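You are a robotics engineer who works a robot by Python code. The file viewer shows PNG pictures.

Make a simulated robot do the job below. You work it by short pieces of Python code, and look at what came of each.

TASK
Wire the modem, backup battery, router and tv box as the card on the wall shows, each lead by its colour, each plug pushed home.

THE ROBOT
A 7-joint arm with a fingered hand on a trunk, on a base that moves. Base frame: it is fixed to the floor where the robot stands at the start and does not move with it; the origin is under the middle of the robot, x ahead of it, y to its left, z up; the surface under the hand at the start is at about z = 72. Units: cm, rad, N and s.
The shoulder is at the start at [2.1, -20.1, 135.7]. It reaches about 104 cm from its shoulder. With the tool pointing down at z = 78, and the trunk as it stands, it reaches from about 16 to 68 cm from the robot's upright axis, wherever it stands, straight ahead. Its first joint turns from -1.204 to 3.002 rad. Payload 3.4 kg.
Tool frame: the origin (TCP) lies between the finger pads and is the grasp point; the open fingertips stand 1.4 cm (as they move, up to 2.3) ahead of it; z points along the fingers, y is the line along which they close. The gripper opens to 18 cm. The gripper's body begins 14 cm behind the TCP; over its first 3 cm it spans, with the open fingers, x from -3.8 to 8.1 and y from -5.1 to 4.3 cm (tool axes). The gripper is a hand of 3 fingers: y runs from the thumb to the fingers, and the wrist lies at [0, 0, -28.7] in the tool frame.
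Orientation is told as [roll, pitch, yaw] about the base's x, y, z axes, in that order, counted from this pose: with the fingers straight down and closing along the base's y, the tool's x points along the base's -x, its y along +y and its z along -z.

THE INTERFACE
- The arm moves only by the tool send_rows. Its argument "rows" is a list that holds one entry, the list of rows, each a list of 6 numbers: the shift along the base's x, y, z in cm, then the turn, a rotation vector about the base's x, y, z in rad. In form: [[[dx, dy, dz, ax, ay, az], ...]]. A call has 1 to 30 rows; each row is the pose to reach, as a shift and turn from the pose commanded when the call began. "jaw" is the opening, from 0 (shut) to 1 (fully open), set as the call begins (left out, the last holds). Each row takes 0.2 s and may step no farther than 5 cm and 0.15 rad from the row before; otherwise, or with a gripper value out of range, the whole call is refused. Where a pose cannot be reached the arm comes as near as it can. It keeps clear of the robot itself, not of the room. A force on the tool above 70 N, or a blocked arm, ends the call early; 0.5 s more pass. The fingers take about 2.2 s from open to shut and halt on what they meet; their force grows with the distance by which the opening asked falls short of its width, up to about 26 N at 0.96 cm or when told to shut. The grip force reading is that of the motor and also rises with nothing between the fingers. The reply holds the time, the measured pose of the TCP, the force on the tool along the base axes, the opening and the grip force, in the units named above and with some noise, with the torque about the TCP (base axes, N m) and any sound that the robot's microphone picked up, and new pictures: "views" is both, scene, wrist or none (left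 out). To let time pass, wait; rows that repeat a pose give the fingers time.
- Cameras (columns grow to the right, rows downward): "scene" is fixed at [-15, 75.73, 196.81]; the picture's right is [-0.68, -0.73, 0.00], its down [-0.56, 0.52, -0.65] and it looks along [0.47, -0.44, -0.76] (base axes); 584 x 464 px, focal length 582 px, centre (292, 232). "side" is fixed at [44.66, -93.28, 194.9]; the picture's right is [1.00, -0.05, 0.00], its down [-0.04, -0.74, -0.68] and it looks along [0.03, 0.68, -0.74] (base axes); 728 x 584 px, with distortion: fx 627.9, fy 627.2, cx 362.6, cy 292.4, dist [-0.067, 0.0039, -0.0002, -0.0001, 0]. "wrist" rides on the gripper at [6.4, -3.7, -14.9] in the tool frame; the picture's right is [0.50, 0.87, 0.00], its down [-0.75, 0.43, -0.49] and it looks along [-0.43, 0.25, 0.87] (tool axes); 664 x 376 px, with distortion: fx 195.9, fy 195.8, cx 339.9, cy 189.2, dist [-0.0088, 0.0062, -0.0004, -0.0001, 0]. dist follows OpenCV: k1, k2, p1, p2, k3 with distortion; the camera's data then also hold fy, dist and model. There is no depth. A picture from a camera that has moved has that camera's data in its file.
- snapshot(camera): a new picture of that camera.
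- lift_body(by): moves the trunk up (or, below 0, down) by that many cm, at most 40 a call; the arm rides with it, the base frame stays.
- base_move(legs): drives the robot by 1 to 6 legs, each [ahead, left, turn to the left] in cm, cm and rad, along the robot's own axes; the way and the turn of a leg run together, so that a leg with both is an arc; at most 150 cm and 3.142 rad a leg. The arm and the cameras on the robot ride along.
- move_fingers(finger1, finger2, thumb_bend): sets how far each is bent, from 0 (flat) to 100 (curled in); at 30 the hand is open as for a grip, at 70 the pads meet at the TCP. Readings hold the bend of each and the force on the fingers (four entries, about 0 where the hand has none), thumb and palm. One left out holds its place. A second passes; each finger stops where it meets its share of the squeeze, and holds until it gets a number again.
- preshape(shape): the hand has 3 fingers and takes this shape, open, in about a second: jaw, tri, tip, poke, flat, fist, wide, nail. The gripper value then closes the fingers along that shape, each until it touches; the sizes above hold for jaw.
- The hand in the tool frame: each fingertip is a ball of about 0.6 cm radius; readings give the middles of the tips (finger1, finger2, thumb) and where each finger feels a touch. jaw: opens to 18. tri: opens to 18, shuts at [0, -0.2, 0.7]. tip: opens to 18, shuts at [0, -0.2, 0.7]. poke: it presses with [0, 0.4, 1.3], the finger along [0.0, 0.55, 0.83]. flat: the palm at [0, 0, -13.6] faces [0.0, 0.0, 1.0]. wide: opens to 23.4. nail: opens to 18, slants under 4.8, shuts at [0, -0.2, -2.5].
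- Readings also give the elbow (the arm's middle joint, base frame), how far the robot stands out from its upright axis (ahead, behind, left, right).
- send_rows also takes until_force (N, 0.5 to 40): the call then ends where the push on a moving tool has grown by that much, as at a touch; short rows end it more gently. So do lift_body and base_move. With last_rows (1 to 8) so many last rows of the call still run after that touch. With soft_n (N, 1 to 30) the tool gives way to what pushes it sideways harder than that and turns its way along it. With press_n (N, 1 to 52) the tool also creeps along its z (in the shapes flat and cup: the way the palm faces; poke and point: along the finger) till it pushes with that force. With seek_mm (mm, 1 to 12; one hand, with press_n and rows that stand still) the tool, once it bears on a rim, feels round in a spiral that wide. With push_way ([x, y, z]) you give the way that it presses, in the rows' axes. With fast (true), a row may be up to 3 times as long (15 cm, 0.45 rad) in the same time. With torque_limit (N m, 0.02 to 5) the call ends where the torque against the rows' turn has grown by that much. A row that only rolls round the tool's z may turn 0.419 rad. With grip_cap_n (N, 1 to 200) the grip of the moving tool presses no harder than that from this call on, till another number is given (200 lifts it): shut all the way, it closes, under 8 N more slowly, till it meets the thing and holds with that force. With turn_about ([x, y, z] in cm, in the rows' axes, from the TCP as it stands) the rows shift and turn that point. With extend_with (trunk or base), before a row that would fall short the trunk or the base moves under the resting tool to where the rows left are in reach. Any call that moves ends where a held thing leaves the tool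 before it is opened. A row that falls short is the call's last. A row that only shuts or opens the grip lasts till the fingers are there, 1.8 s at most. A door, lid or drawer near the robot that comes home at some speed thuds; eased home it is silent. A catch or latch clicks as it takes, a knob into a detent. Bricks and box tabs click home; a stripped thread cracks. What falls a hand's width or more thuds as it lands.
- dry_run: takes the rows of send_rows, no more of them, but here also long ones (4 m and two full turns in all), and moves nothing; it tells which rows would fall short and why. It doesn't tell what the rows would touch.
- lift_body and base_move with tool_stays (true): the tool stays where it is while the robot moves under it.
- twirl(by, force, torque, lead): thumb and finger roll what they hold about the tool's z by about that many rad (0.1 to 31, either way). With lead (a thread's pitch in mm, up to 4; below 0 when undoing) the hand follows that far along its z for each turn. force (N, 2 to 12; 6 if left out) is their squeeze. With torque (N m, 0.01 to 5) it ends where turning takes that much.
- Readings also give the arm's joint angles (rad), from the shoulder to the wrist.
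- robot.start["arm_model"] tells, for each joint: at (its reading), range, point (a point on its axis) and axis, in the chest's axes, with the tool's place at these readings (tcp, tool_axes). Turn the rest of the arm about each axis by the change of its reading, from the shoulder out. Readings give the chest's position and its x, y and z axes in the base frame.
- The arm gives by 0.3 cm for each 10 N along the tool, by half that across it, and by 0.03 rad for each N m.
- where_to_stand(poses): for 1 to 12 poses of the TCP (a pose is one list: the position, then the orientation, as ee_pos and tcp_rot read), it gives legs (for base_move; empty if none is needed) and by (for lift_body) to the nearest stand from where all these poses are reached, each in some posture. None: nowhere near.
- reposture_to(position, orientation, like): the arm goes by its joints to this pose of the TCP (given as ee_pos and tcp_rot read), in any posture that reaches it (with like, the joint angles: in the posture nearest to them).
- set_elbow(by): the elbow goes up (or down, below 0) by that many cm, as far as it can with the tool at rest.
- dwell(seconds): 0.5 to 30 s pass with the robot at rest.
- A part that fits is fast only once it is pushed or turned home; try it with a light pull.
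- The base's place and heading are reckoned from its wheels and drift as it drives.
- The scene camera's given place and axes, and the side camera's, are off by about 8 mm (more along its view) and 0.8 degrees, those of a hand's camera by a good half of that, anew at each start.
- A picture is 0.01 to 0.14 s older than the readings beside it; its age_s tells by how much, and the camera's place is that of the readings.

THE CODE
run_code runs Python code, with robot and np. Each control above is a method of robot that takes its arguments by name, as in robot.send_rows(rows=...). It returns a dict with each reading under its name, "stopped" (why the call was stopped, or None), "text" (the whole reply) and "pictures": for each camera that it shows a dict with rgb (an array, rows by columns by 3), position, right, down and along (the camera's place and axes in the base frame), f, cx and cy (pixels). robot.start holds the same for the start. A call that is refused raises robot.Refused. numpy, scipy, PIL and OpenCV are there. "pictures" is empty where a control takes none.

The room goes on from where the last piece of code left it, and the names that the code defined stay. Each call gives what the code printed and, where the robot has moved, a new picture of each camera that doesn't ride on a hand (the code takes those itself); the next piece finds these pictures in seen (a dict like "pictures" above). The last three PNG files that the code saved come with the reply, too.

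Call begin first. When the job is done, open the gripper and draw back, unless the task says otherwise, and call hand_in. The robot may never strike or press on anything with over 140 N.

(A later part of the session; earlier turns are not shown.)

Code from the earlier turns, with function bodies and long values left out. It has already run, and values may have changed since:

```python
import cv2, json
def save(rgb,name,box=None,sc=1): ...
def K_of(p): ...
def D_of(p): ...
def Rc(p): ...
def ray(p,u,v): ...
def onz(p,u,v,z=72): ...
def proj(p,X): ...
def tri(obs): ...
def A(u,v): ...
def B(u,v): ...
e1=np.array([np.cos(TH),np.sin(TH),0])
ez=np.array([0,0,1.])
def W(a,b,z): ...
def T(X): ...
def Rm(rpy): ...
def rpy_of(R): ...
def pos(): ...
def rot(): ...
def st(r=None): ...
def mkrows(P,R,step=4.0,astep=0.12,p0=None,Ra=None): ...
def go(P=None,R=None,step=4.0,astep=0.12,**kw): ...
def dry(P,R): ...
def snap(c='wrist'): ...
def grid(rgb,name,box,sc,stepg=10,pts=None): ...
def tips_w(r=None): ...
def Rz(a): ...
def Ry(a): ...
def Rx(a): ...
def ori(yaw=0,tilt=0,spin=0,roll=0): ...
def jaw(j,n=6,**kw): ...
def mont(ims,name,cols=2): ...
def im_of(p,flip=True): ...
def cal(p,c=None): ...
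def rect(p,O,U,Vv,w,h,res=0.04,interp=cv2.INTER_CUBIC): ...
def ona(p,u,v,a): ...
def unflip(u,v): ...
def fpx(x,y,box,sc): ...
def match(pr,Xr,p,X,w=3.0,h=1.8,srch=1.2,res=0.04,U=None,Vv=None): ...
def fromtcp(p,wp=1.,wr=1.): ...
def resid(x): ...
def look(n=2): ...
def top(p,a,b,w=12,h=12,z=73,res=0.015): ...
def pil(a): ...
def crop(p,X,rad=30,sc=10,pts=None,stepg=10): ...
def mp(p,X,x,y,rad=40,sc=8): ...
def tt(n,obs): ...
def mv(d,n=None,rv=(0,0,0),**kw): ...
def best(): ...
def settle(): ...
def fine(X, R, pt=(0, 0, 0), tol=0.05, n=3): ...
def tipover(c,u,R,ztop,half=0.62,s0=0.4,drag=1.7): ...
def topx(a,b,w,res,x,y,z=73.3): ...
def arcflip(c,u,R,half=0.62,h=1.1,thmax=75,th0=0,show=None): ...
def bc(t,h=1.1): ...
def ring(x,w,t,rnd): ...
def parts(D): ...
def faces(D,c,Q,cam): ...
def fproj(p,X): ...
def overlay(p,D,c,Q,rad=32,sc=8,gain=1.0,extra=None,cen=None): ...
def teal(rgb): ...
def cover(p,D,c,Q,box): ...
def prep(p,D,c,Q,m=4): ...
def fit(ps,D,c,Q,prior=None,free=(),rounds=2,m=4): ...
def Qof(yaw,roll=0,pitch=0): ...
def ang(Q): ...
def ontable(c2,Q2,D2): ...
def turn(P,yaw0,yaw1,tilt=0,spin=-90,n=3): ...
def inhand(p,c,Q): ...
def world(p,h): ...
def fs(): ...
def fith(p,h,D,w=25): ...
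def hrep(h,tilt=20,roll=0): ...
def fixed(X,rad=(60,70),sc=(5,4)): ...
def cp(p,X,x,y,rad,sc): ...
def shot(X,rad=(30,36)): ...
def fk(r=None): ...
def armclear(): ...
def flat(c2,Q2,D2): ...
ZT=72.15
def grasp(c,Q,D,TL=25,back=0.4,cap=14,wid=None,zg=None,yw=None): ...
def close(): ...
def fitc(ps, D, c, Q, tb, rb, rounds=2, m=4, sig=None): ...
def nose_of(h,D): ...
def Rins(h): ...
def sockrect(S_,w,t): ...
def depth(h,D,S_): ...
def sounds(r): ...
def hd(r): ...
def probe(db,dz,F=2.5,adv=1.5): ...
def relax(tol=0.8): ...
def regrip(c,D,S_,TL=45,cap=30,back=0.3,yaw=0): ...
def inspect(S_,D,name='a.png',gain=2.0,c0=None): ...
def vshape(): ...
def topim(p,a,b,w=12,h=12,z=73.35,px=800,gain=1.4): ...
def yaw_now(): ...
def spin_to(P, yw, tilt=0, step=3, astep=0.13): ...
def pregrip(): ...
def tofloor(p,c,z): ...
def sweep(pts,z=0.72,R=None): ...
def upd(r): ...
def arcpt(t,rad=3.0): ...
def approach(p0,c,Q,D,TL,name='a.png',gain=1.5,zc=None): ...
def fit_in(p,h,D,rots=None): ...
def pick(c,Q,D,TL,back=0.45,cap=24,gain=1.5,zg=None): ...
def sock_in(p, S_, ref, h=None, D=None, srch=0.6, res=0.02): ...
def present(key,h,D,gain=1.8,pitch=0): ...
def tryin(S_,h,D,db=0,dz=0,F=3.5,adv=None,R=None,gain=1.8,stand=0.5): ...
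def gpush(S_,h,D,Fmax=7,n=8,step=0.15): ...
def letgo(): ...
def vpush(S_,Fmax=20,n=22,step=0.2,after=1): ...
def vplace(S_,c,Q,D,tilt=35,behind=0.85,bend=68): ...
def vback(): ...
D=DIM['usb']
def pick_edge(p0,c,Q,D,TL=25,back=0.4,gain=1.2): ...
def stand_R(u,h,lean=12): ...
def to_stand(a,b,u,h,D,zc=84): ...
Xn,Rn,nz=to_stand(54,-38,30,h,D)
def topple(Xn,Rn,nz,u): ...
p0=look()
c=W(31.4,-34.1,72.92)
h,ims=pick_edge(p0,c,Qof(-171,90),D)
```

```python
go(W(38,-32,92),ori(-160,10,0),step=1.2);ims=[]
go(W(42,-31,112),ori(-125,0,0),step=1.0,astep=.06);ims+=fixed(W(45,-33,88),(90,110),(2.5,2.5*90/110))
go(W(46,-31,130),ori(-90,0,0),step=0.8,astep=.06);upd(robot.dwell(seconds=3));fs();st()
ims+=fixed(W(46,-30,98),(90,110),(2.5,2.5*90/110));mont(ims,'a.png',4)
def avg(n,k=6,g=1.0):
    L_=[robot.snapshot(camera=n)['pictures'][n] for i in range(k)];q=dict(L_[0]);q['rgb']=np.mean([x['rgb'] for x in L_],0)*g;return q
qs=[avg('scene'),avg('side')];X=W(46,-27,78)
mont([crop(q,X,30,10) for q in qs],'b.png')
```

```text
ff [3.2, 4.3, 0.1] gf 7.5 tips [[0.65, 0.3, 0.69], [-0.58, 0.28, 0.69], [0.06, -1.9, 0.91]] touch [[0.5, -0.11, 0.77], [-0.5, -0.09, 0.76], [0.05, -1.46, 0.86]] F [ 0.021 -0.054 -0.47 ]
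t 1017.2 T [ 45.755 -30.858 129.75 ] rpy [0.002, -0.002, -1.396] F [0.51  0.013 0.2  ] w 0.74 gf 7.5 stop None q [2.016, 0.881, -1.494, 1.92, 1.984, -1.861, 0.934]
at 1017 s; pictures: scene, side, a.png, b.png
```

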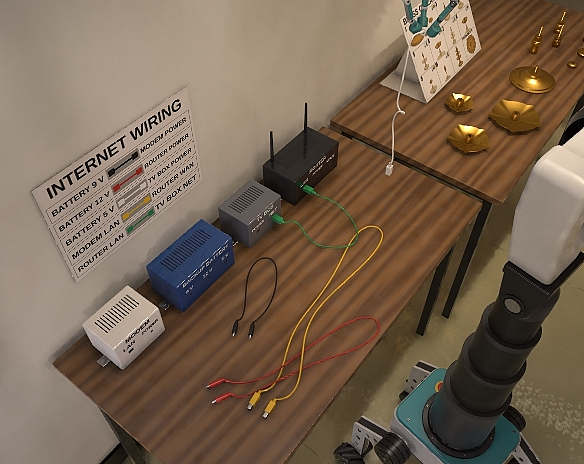

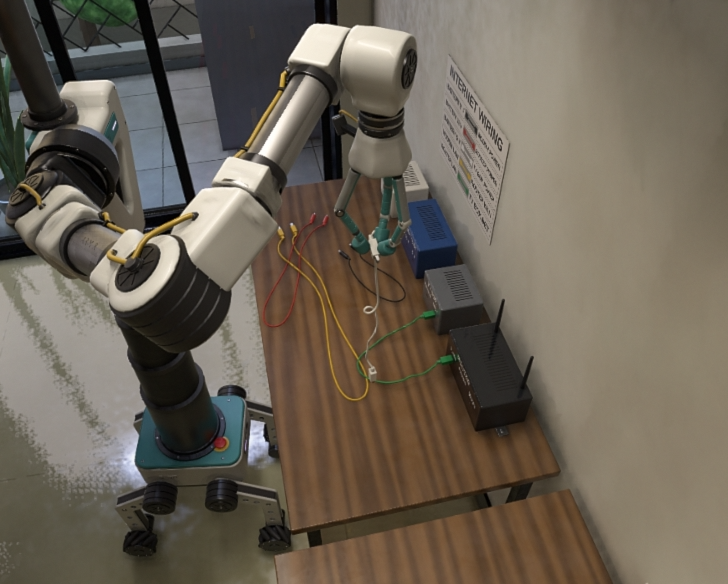

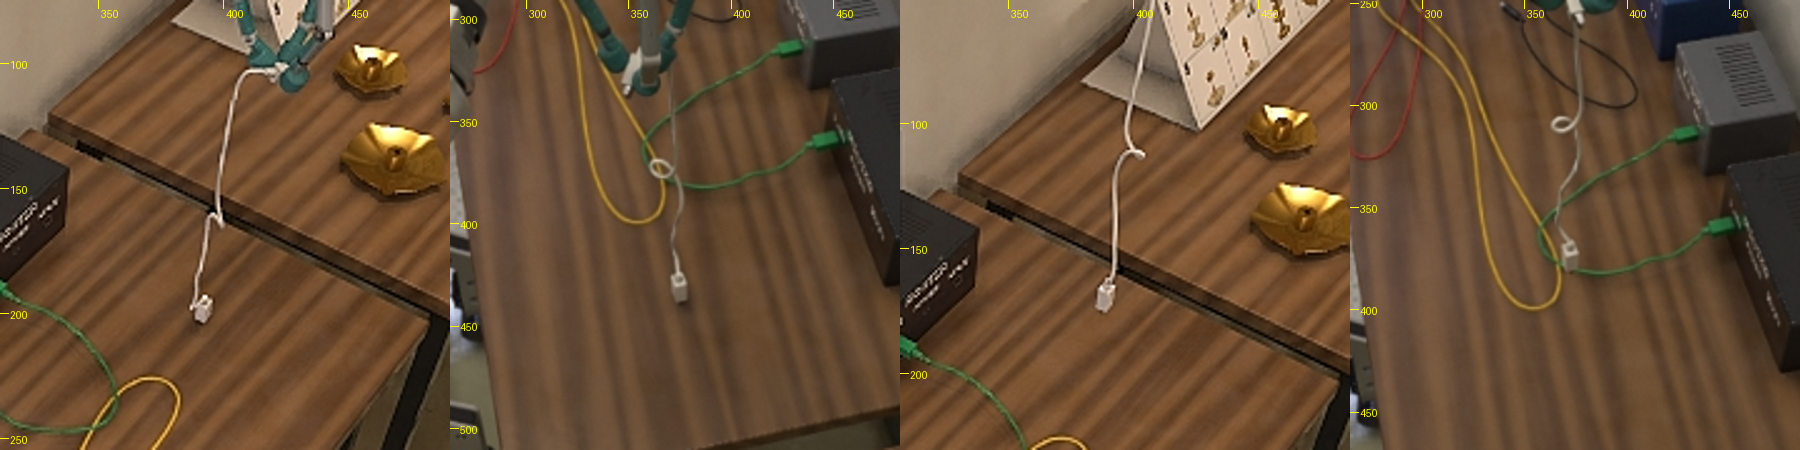

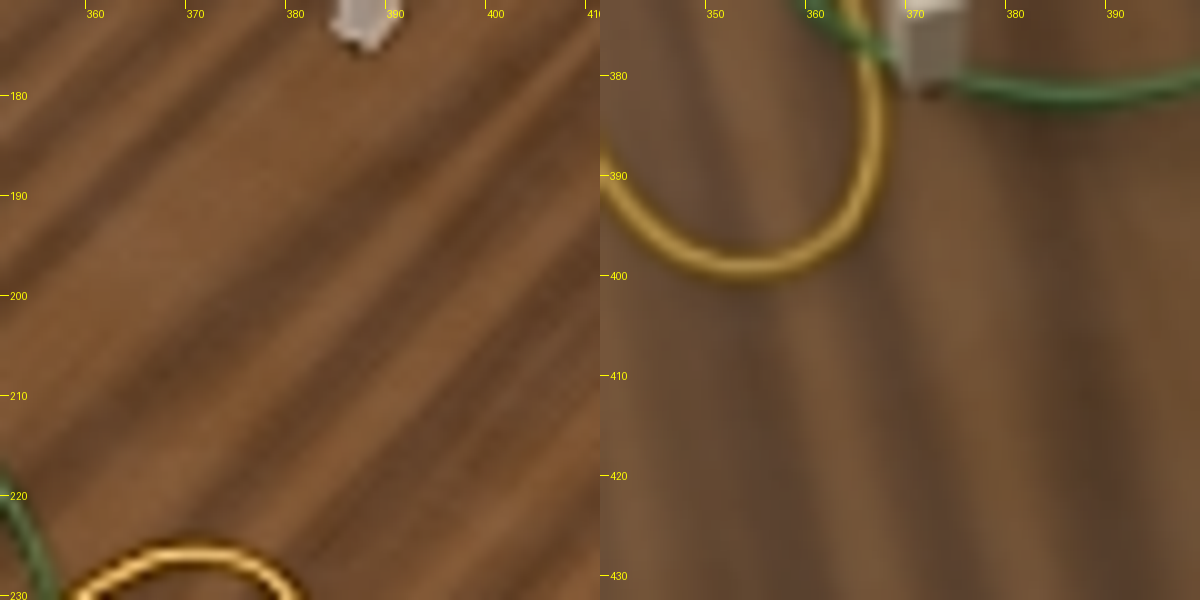

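```python
def hangfit(uv_sc,uv_sd,D,gain=1.3,name='a.png',qs=None):
    qs=qs or [avg('scene',8),avg('side',8)]
    X,e=tri([(qs[0],*uv_sc),(qs[1],*uv_sd)]);print('at',T(X),e)
    out=[]
    for yw in range(0,180,15):
        tot=0;cs=[]
        for q,uv in zip(qs,(uv_sc,uv_sd)):
            o,d=ray(q,*uv);Xq=o+d*((X-o)@d)
            c,Q,e=fitc([q],D,Xq,Qof(yw,0,90),[q['right'],q['down']],np.zeros((0,3)),rounds=1,m=3);cs.append((c,Q,e));tot+=e**2
        out.append((tot,yw,cs))
    print([(yw,round(cs[0][2],1),round(cs[1][2],1)) for t,yw,cs in out]);t,yw,cs=min(out,key=lambda k:k[0]);print('thin way',yw)
    mont([overlay(q,D,c,Q,12,16,gain) for q,(c,Q,e) in zip(qs,cs)]+[crop(dict(q,rgb=q['rgb']*gain),c,12,16) for q,(c,Q,e) in zip(qs,cs)],name,4)
    return X,yw
X,yw=hangfit((388,170),(372,375),D,qs=qs)
Xk,e=tri([(qs[0],400,112),(qs[1],369,310)])
mont([crop(q,Xk,22,12) for q in qs],'b.png')
```

```text
at [ 46.122 -27.691  89.339] [array([0.1, 0.1]), array([ 0.1, -0.1])]
[(0, np.float64(21.3), np.float64(11.5)), (15, np.float64(23.9), np.float64(12.1)), (30, np.float64(25.9), np.float64(14.6)), (45, np.float64(25.8), np.float64(16.3)), (60, np.float64(25.7), np.float64(16.6)), (75, np.float64(25.0), np.float64(16.0)), (90, np.float64(23.6), np.float64(15.3)), (105, np.float64(22.4), np.float64(16.0)), (120, np.float64(23.1), np.float64(16.6)), (135, np.float64(24.7), np.float64(16.6)), (150, np.float64(24.3), np.float64(16.2)), (165, np.float64(22.8), np.float64(14.8))]
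thin way 0
at 1017 s; pictures: a.png, b.png
```

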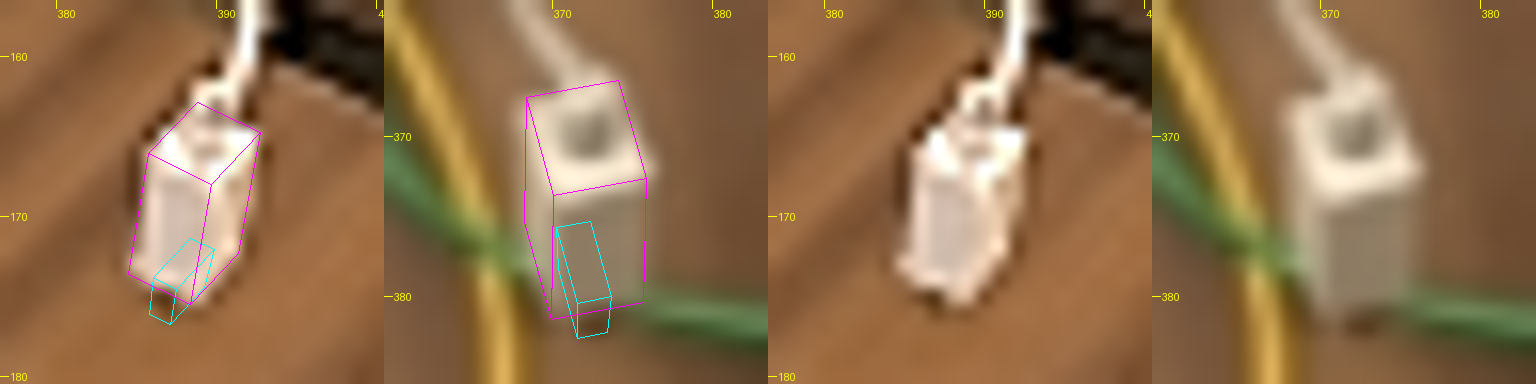

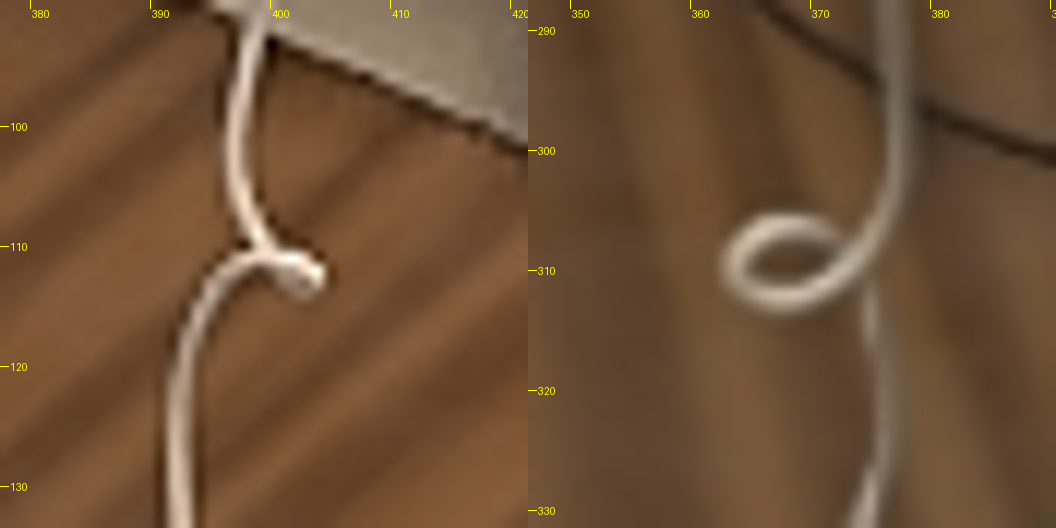

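```python
go(W(57,-2.5,126),ori(-90,0,0),step=0.9);upd(robot.dwell(seconds=2));go(W(57,-2.5,118),step=0.7);upd(robot.dwell(seconds=2));armclear()
qs=[avg('scene',8),avg('side',8)];Xe=W(57.4,0.7,77.4)
def blob(q,X,col,rad=14):
    u,v=np.round(proj(q,X)[0]).astype(int);I=q['rgb'][v-rad:v+rad+1,u-rad:u+rad+1]
    m=col(I).astype(np.float32);m=cv2.GaussianBlur(m,(0,0),2.5);j,i=np.unravel_index(m.argmax(),m.shape);return (u-rad+i,v-rad+j)
white=lambda I:(I[...,2]>0.72*I[...,0])&(I[...,0]>90)
uv=[blob(q,Xe,white) for q in qs];print(uv)
X,yw=hangfit(uv[0],uv[1],D,qs=qs)
```

```text
arm clear: table 64.7 wall 20.8 elbow [ 34.722 -31.038 145.74 ]
[(np.int64(289), np.int64(242)), (np.int64(390), np.int64(300))]
at [57.467  0.814 78.437] [array([-0., -0.]), array([-0.1,  0. ])]
[(0, np.float64(22.1), np.float64(21.0)), (15, np.float64(24.2), np.float64(17.1)), (30, np.float64(29.1), np.float64(23.0)), (45, np.float64(29.7), np.float64(22.9)), (60, np.float64(27.8), np.float64(22.4)), (75, np.float64(32.8), np.float64(21.8)), (90, np.float64(23.6), np.float64(20.6)), (105, np.float64(23.7), np.float64(21.4)), (120, np.float64(24.3), np.float64(20.8)), (135, np.float64(27.8), np.float64(21.3)), (150, np.float64(25.4), np.float64(21.9)), (165, np.float64(23.5), np.float64(22.1))]
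thin way 15
at 1032 s; pictures: scene, side, a.png
```

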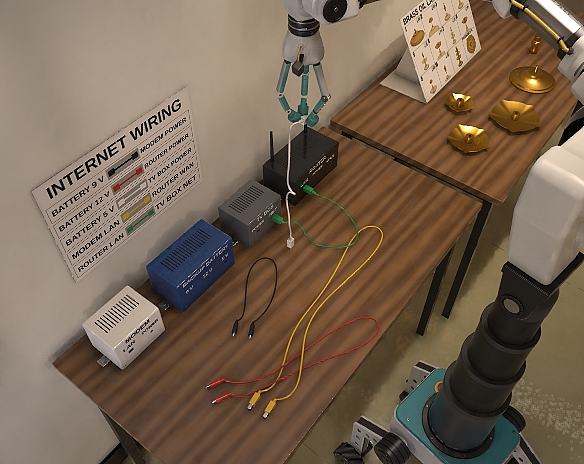

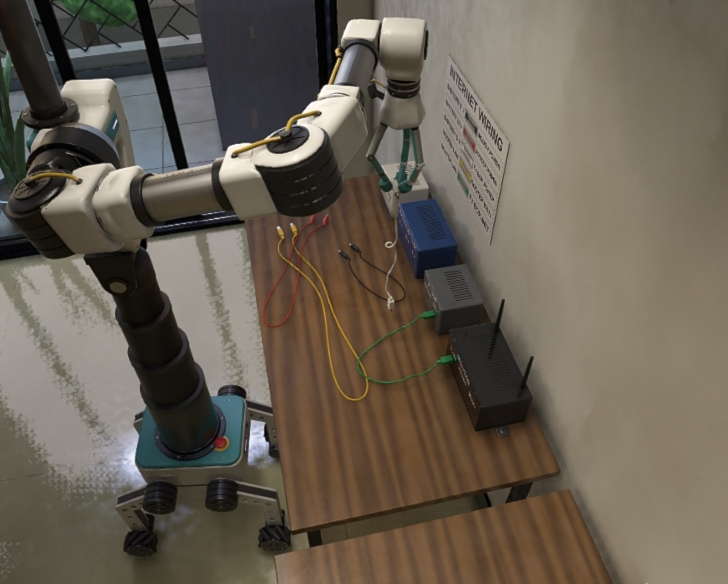

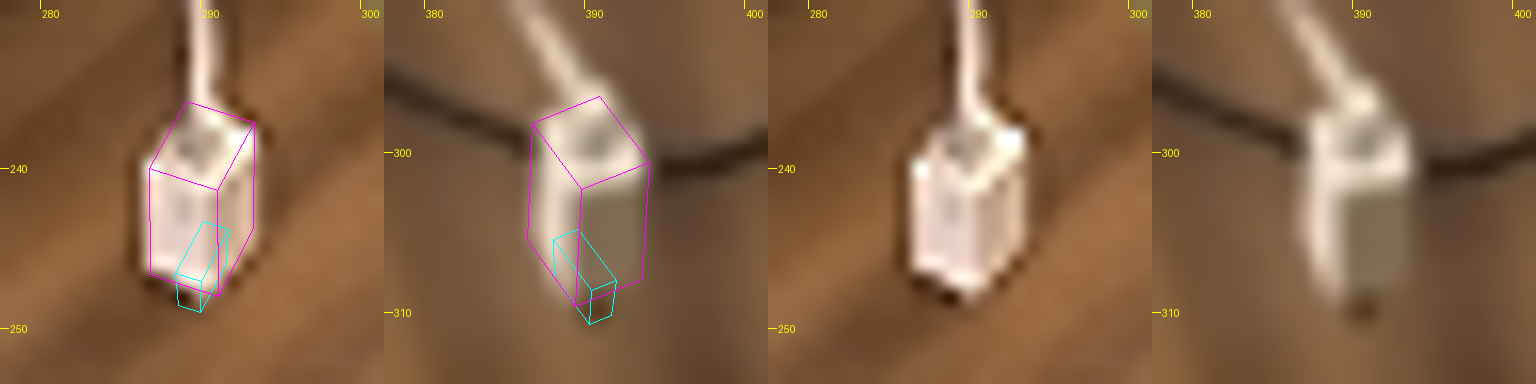

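```python
def laydown(drop,dirdeg,Xc,path=((4,.5),(8,1.8),(12,3.9),(16,7),(19,12))):
    mv(-ez*drop,8);ims=shot(Xc);dl=Rz(np.radians(dirdeg))@e1;prev=(0,0)
    for d,z in path:
        mv(dl*(d-prev[0])-ez*(z-prev[1]),8);prev=(d,z);settle();ims+=shot(Xc)
    return ims
ims=laydown(3.3,188,W(55,0.5,75));mont(ims,'a.png',4);st()
```

```text
t 1047.7 T [ 38.121  -5.144 102.77 ] rpy [0.003, 0.003, -1.405] F [-0.279  0.15   0.   ] w 0.74 gf 7.0 stop None q [1.684, 0.461, -1.812, 2.307, 1.51, -1.363, 1.674]
at 1048 s; pictures: scene, side, a.png
```

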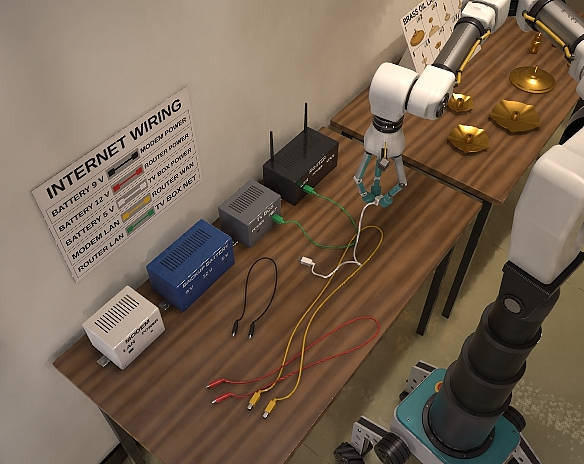

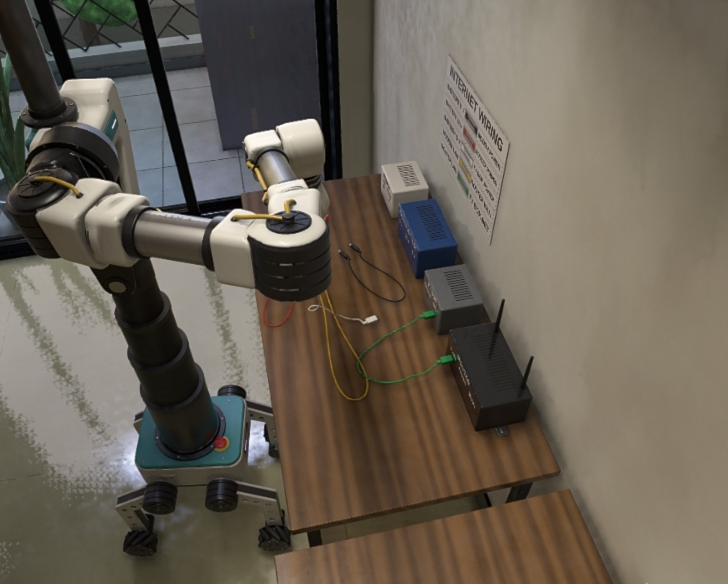

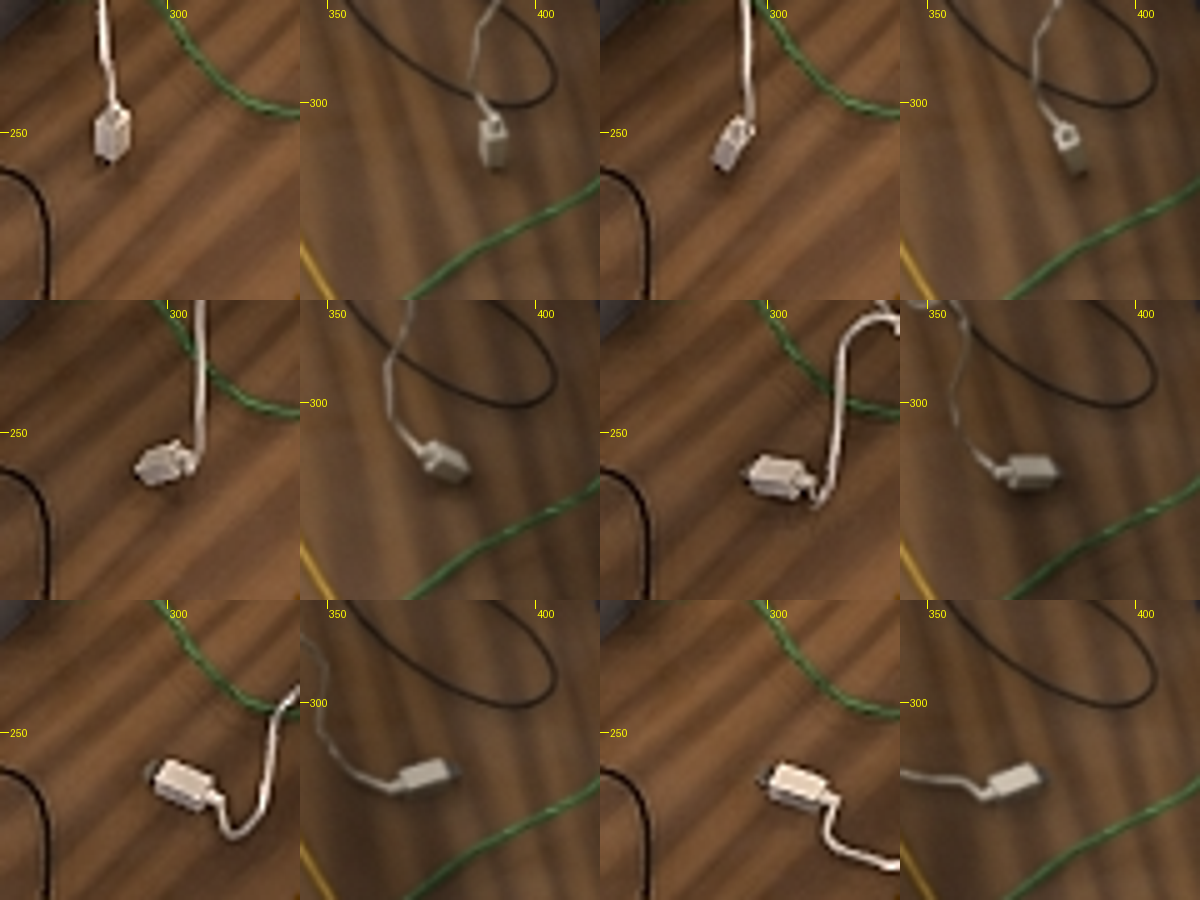

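```python
go(W(38,-20,92),ori(-120,0,0),step=1.2,astep=.07);go(W(44,-27,81),ori(-150,0,0),step=1.2,astep=.07)
Xn,Rn,nz=to_stand(47,-31,20,h,D)
p=look(1);grid(p['rgb'],'a.png',(0,0,664,376),1.5,40)
```

```text
turned -10 q7 2.196
arm clear: table 25.6 wall 46.4 elbow [  6.845 -56.033 124.726]
t 1062.1 T [ 46.079 -31.746  79.34 ] rpy [0.547, 1.074, -2.133] F [ 0.476 -0.184 -0.5  ] w 0.69 gf 6.2 stop None q [-0.351, 0.545, -0.257, 1.602, -0.944, 0.129, 2.613]
arm clear: table 14.2 wall 57.3 elbow [-13.195 -37.486 103.519]
ff [3.3, 4.0, 0.1] gf 6.2 tips [[0.65, 0.3, 0.69], [-0.49, 0.27, 0.67], [0.06, -1.9, 0.91]] touch [[0.47, -0.15, 0.84], [-0.53, -0.11, 0.79], [-0.05, -1.49, 0.84]] F [ 0.193 -0.115 -0.02 ]
at 1063 s; pictures: scene, side, a.png
```

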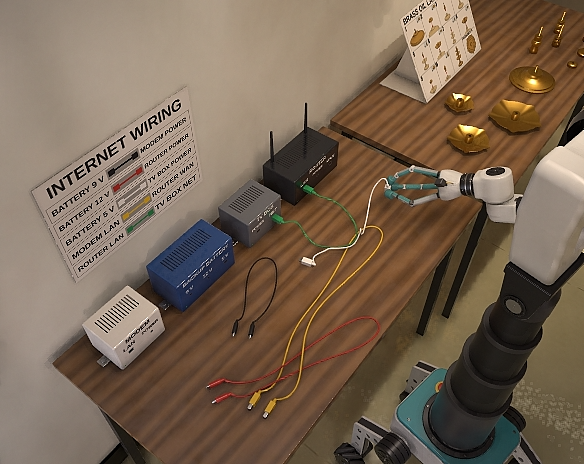

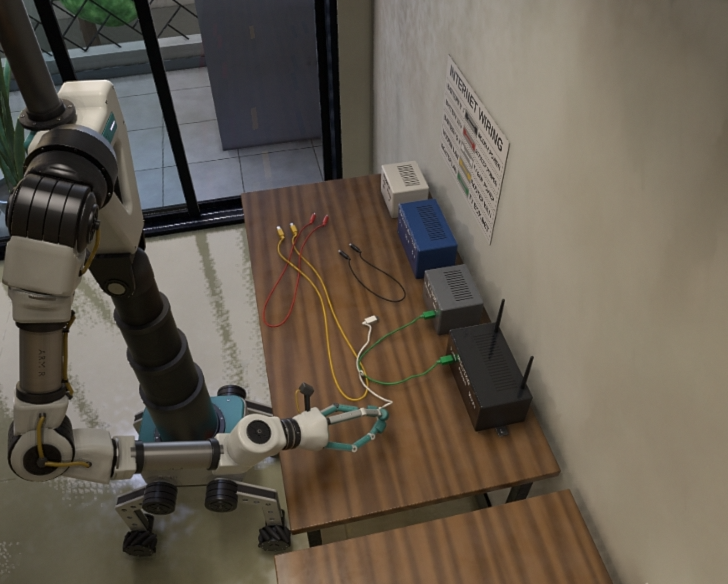

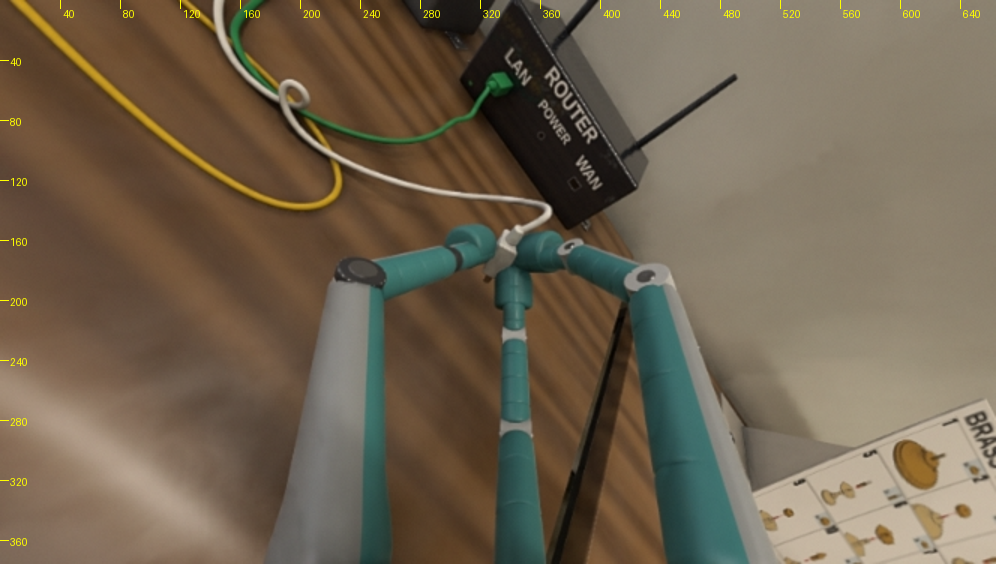

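```python
def topple(Xn,Rn,nz,u,push=1.6):
    fine(Xn+ez*1.2,Rn,nz,n=1);r=mv(-ez*1.4,14,until_force=1.2);settle();P,Rt=best();print(r['stopped'] is not None,'nose',T(P+Rt@nz));fs()
    upd(robot.move_fingers(thumb_bend=42));upd(robot.dwell(seconds=1));p=look(1);ims=[crop(p,Xn+ez,70,3)]
    dv=Rz(np.radians(u+90))@e1;uv=Rz(np.radians(u))@e1
    mv(dv*push+ez*0.3,8);upd(robot.dwell(seconds=1));p=look(1);ims.append(crop(p,Xn+ez,70,3))
    mv(-dv*1.0-uv*1.5+ez*0.3,4);mv(-uv*4+ez*1.0,8);p=look(1);ims.append(crop(p,Xn+ez,70,3));armclear()
    return ims
ims=topple(Xn,Rn,nz,20);mont(ims,'a.png',3)
```

```text
False nose [ 46.936 -30.905  72.001]
ff [3.5, 4.3, 0.0] gf 6.6 tips [[0.65, 0.3, 0.69], [-0.49, 0.27, 0.67], [0.06, -1.9, 0.91]] touch [[0.48, -0.05, 0.75], [-0.51, -0.07, 0.78], [0.02, -1.5, 0.85]] F [ 0.087 -0.025  0.27 ]
arm clear: table 99.0 wall 62.6 elbow [-17.193 -33.66  103.403]
at 1081 s; pictures: scene, side, a.png
```

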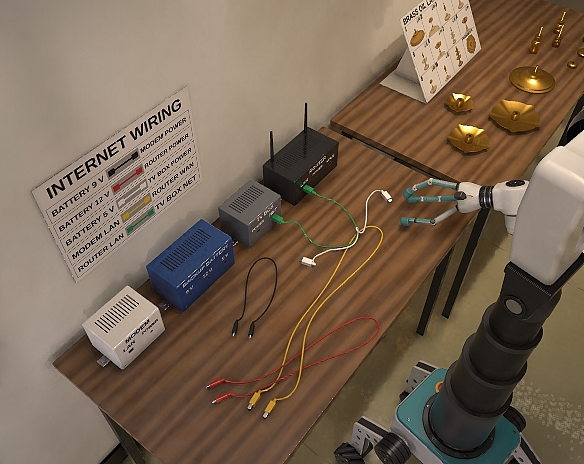

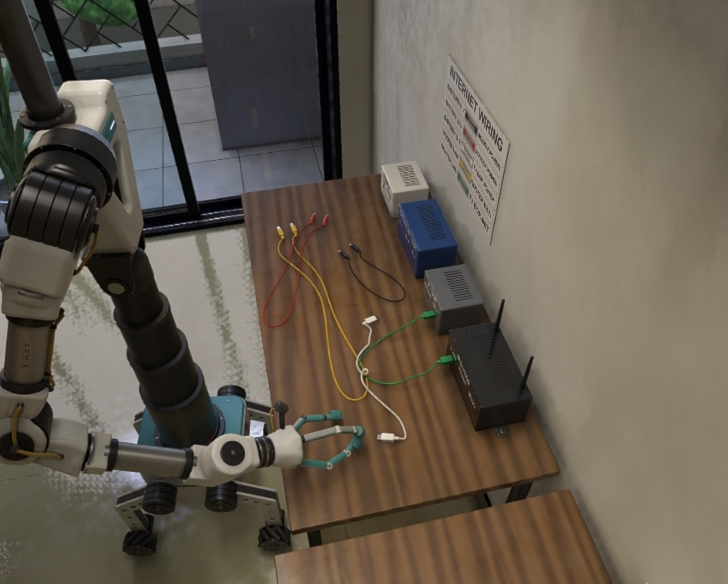

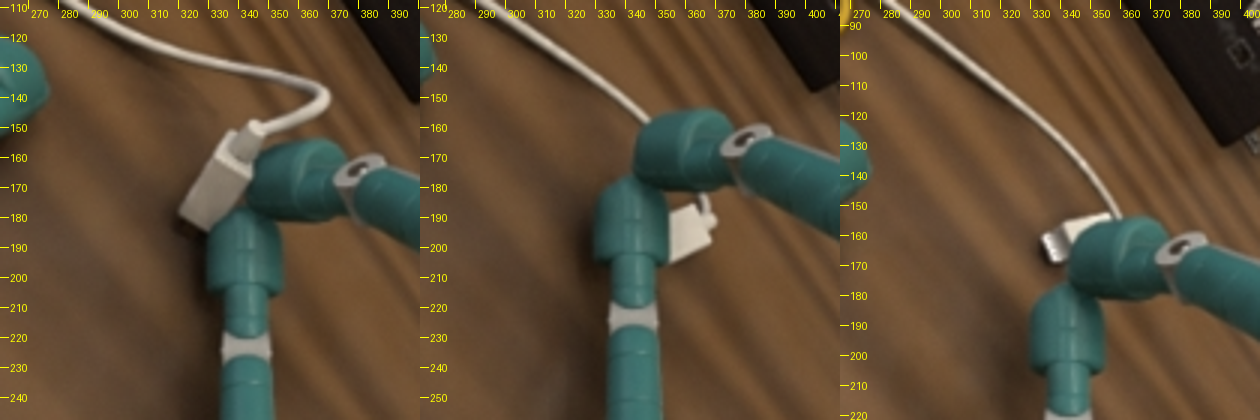

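```python
mv(ez*6+e1*3,5);upd(robot.move_fingers(finger1=48,finger2=48,thumb_bend=48))
go(W(47,-32,86),ori(-160,-35,0));st();go(W(49,-32,83),ori(-130,0,0));st();go(W(49,-32,79),ori(-90,0,0));pw2=look()
go(W(50,-15,86),ori(-30,0,0));go(W(52,-1,78.5),ori(10,5,0));p0=look();st()
mont([topim(pw2,49,-32,12,12,73.35,600,1.2),topim(p0,52,0,12,12,73.35,600,1.2)],'a.png')
```

```text
t 1085.3 T [ 47.069 -31.887  86.08 ] rpy [-0.003, 0.613, -2.628] F [-0.985  0.17  -0.6  ] w 8.2 gf 0.1 stop None q [0.525, 1.182, -1.243, 2.115, 0.471, -0.71, 2.295]
t 1087.2 T [ 48.942 -31.916  83.18 ] rpy [-0.004, 0.006, -2.092] F [ 0.013 -0.51  -0.9  ] w 8.2 gf 0.1 stop None q [0.984, 0.82, -1.424, 1.778, 1.115, -1.37, 1.496]
t 1095.2 T [52.209 -1.072 78.89 ] rpy [0.002, -0.087, 0.345] F [-0.737  0.432  0.   ] w 8.2 gf 0.0 stop None q [1.14, 0.222, -1.808, 1.583, 1.037, -1.232, -0.407]
at 1095 s; pictures: scene, side, a.png
```

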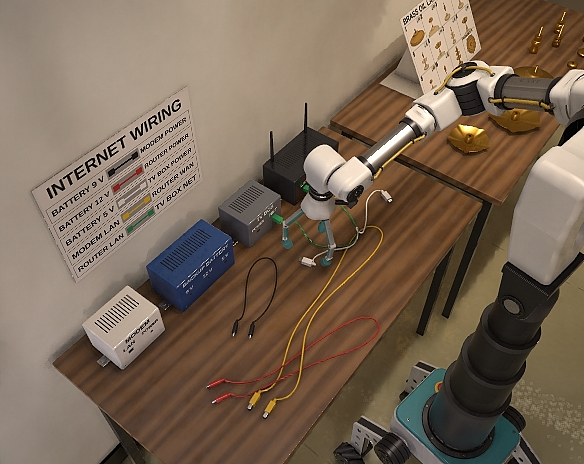

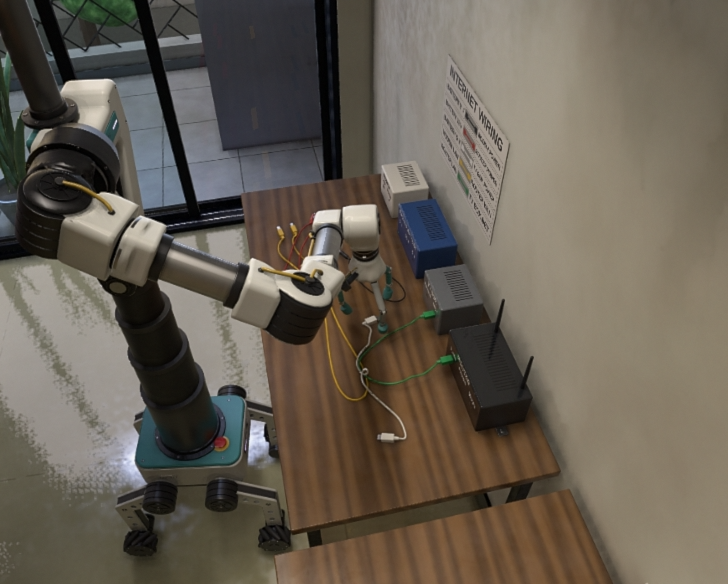

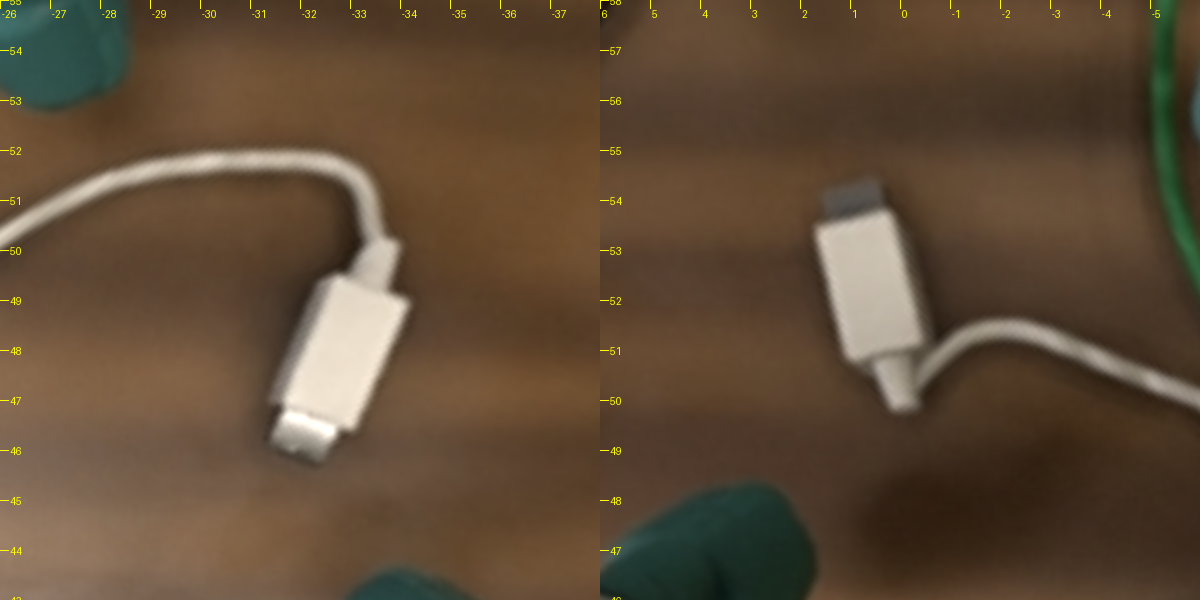

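```python
c,Q,ims=approach(p0,W(52.3,0.6,72.75),Qof(13),D,26,gain=1.2)
h0,h,i2=pick(c,Q,D,26,back=0.62,cap=20,gain=1.2,zg=ZT+0.92);mont(ims+i2,'a.png',4)
```

```text
turned 3 q7 -0.354
arm clear: table 21.6 wall 38.4 elbow [ 28.097 -33.207 114.396]
first [52.279  0.623 72.75 ] [12.956  0.     0.   ] near [52.057  0.63  72.75 ] [13.359  0.     0.   ] 12.7
at grasp [-0.047 -0.017  0.012]
ff [0.3, 0.0, 0.1] gf 0.9 tips [[0.58, 0.42, 0.86], [-0.82, 0.41, 0.67], [0.03, -3.21, 0.67]] touch [[0.7, 0.12, 1.44], None, None] F [-0.379  0.157  0.51 ]
seen at [ 0.165 -0.105  0.   ] [14.533  0.     0.   ]
ff [5.5, 6.0, 0.0] gf 10.3 tips [[0.61, 0.19, 0.77], [-0.64, 0.35, 0.81], [-0.02, -2.12, 0.92]] touch [[0.59, -0.2, 0.78], [-0.56, -0.12, 0.73], [0.11, -1.81, 0.98]] F [-0.407  1.288  2.38 ]
in hand c [-0.618 -0.998  1.434] yaw,pitch,roll [ 2.723 -0.334  0.133]
ff [4.9, 5.6, 0.0] gf 10.3 tips [[0.72, 0.15, 0.74], [-0.48, 0.19, 0.71], [-0.06, -2.14, 0.99]] touch [[0.7, -0.28, 0.75], [-0.49, -0.24, 0.91], [-0.02, -1.97, 0.97]] F [ 0.152  0.116 -0.37 ]
in hand c [-0.59  -1.025  1.451] yaw,pitch,roll [ 4.475 -2.858  3.549]
at 1114 s; pictures: scene, side, a.png
```

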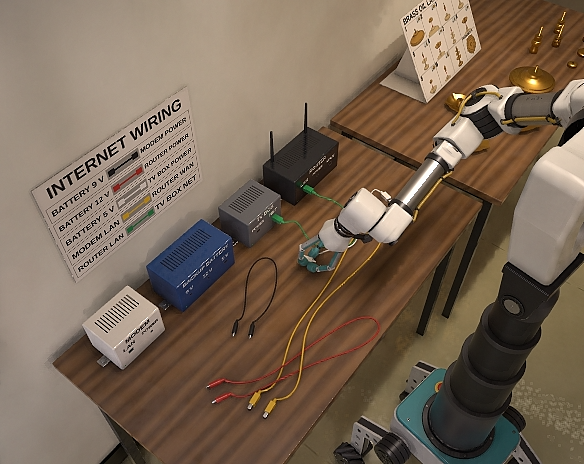

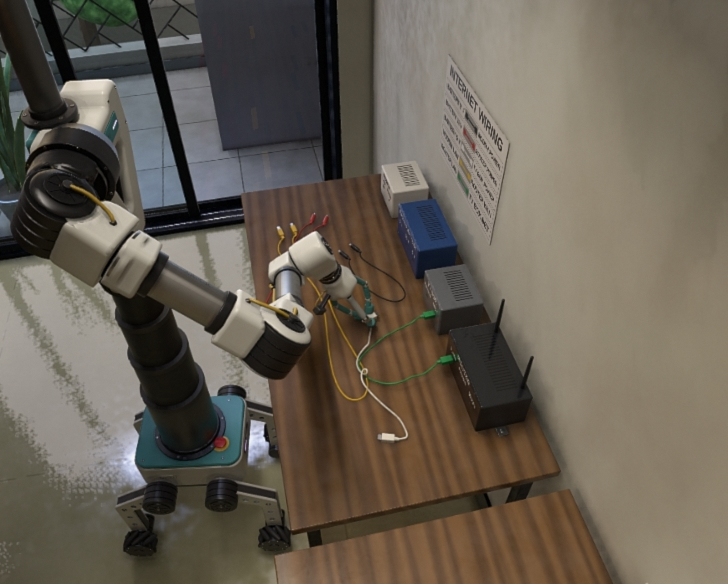

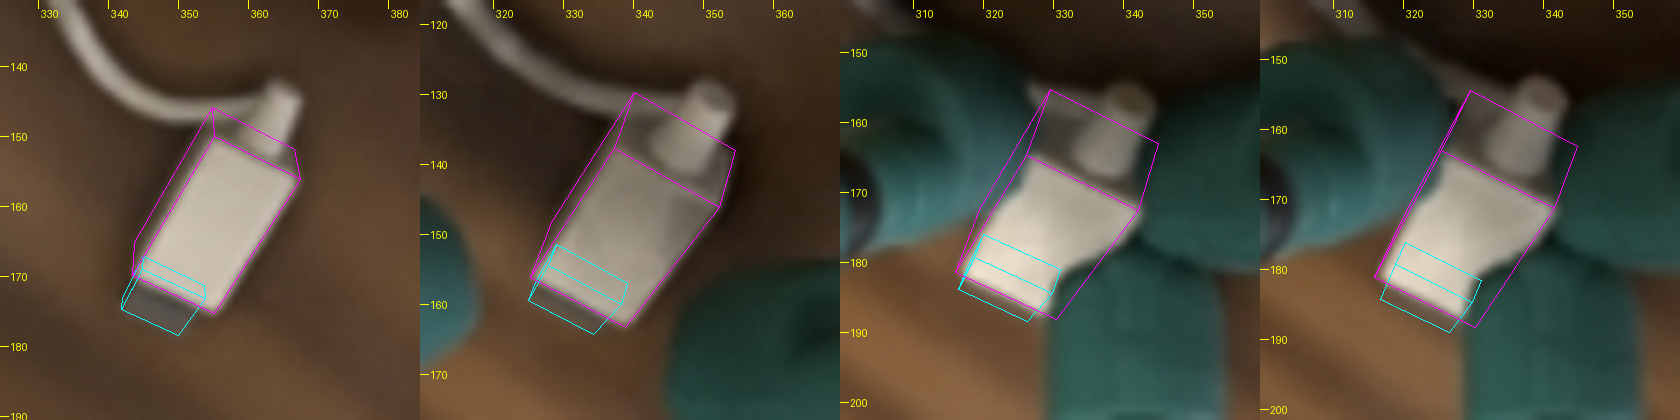

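```python
import inspect as _insp
print(robot.dwell(seconds=0.5)['text'][:1500])
import types
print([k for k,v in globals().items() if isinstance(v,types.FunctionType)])
print(D,h,h0)
```

```text
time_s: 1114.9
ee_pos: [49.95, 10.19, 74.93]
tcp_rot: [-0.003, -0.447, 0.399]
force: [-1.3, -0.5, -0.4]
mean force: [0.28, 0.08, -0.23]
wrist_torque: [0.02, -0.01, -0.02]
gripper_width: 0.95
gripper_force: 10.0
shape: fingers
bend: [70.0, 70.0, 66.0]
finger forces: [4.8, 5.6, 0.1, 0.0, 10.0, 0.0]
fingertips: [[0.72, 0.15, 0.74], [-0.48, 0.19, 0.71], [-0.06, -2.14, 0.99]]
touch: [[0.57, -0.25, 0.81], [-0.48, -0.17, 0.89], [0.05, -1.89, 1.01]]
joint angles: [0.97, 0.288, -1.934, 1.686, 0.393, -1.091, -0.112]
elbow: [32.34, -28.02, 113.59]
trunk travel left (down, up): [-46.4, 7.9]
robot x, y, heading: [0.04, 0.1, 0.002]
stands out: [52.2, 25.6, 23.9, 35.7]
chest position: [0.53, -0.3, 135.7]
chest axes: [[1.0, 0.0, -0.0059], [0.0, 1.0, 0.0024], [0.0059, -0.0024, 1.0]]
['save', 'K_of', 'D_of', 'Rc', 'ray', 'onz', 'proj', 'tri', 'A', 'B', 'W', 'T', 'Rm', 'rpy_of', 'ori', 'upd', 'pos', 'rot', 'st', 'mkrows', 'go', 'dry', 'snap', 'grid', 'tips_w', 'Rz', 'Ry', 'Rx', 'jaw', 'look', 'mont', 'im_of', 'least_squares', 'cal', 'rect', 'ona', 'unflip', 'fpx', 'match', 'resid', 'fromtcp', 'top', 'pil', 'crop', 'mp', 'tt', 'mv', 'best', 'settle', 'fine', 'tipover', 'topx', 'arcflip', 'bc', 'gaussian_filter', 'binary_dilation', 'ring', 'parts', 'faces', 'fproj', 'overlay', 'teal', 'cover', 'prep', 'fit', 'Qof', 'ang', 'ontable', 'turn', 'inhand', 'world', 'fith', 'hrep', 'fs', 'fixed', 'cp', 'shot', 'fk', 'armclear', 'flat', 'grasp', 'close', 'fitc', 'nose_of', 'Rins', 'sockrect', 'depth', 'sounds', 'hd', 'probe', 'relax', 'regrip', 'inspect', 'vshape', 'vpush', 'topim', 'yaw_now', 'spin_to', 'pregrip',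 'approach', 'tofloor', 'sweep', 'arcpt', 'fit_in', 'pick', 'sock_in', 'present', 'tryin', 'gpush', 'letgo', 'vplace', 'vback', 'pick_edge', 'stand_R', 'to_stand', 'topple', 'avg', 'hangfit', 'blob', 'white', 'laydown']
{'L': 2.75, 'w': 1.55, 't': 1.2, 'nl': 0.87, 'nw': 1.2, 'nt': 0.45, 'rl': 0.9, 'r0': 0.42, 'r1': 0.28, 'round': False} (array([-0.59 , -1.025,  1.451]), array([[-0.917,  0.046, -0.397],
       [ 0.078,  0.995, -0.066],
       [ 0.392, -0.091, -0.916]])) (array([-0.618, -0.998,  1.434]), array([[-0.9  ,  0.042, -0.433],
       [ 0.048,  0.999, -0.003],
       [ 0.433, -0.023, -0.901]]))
at 1115 s; pictures: scene, side
```

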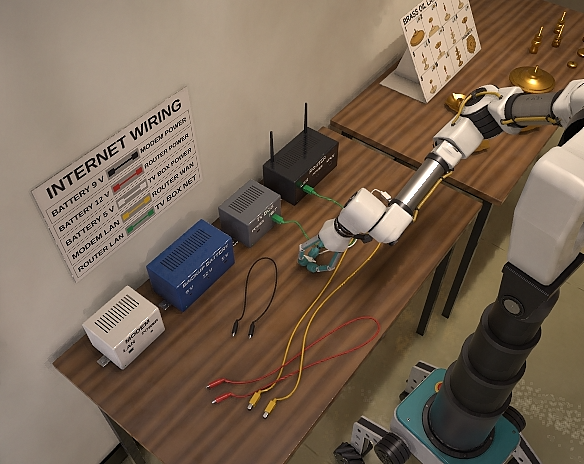

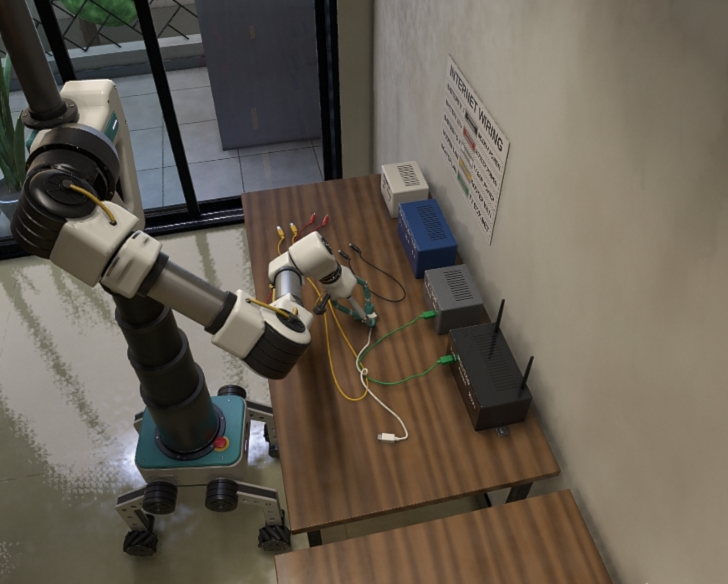

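```python
mv([0,0,3.5],4)
hl=(h[0],h0[1])
h,S2,ims=present('TPOW',hl,D,gain=1.2)
p=look(3)
hL=(h[0],p['Rt'].T@Qof(0));hL,e=fit_in(p,hL,D,[ez,e1]);c,Q=world(p,hL);print('level fit',ang(Q),T(p['Pt']+p['Rt']@nose_of(hL,D)-S2),e)
ims.append(overlay(p,D,c,Q,34,8,1.2,[sockrect(S2,D['nw']+.2,D['nt']+.2)],S2-e1*2))
ims+=fixed(S2-e1*2,(25,30),(10,9))
mont(ims,'a.png',3)
```

```text
arm clear: table 22.9 wall 27.7 elbow [ 31.047 -24.108 115.055]
ff [4.8, 5.8, 0.0] gf 10.4 tips [[0.72, 0.15, 0.74], [-0.48, 0.19, 0.71], [-0.06, -2.14, 0.99]] touch [[0.63, -0.34, 0.76], [-0.48, -0.15, 0.86], [0.05, -1.9, 1.0]] F [ 0.212 -0.067 -0.15 ]
plug [ 1.919 -3.217  2.018] nose [-1.542 -0.008  0.046] socket seen off by [ 0.   -0.04  0.02] 0.97
level fit [ 2.093  0.004 -0.195] [-1.587  0.026 -0.161] 9.558595351216514
at 1123 s; pictures: scene, side, a.png
```

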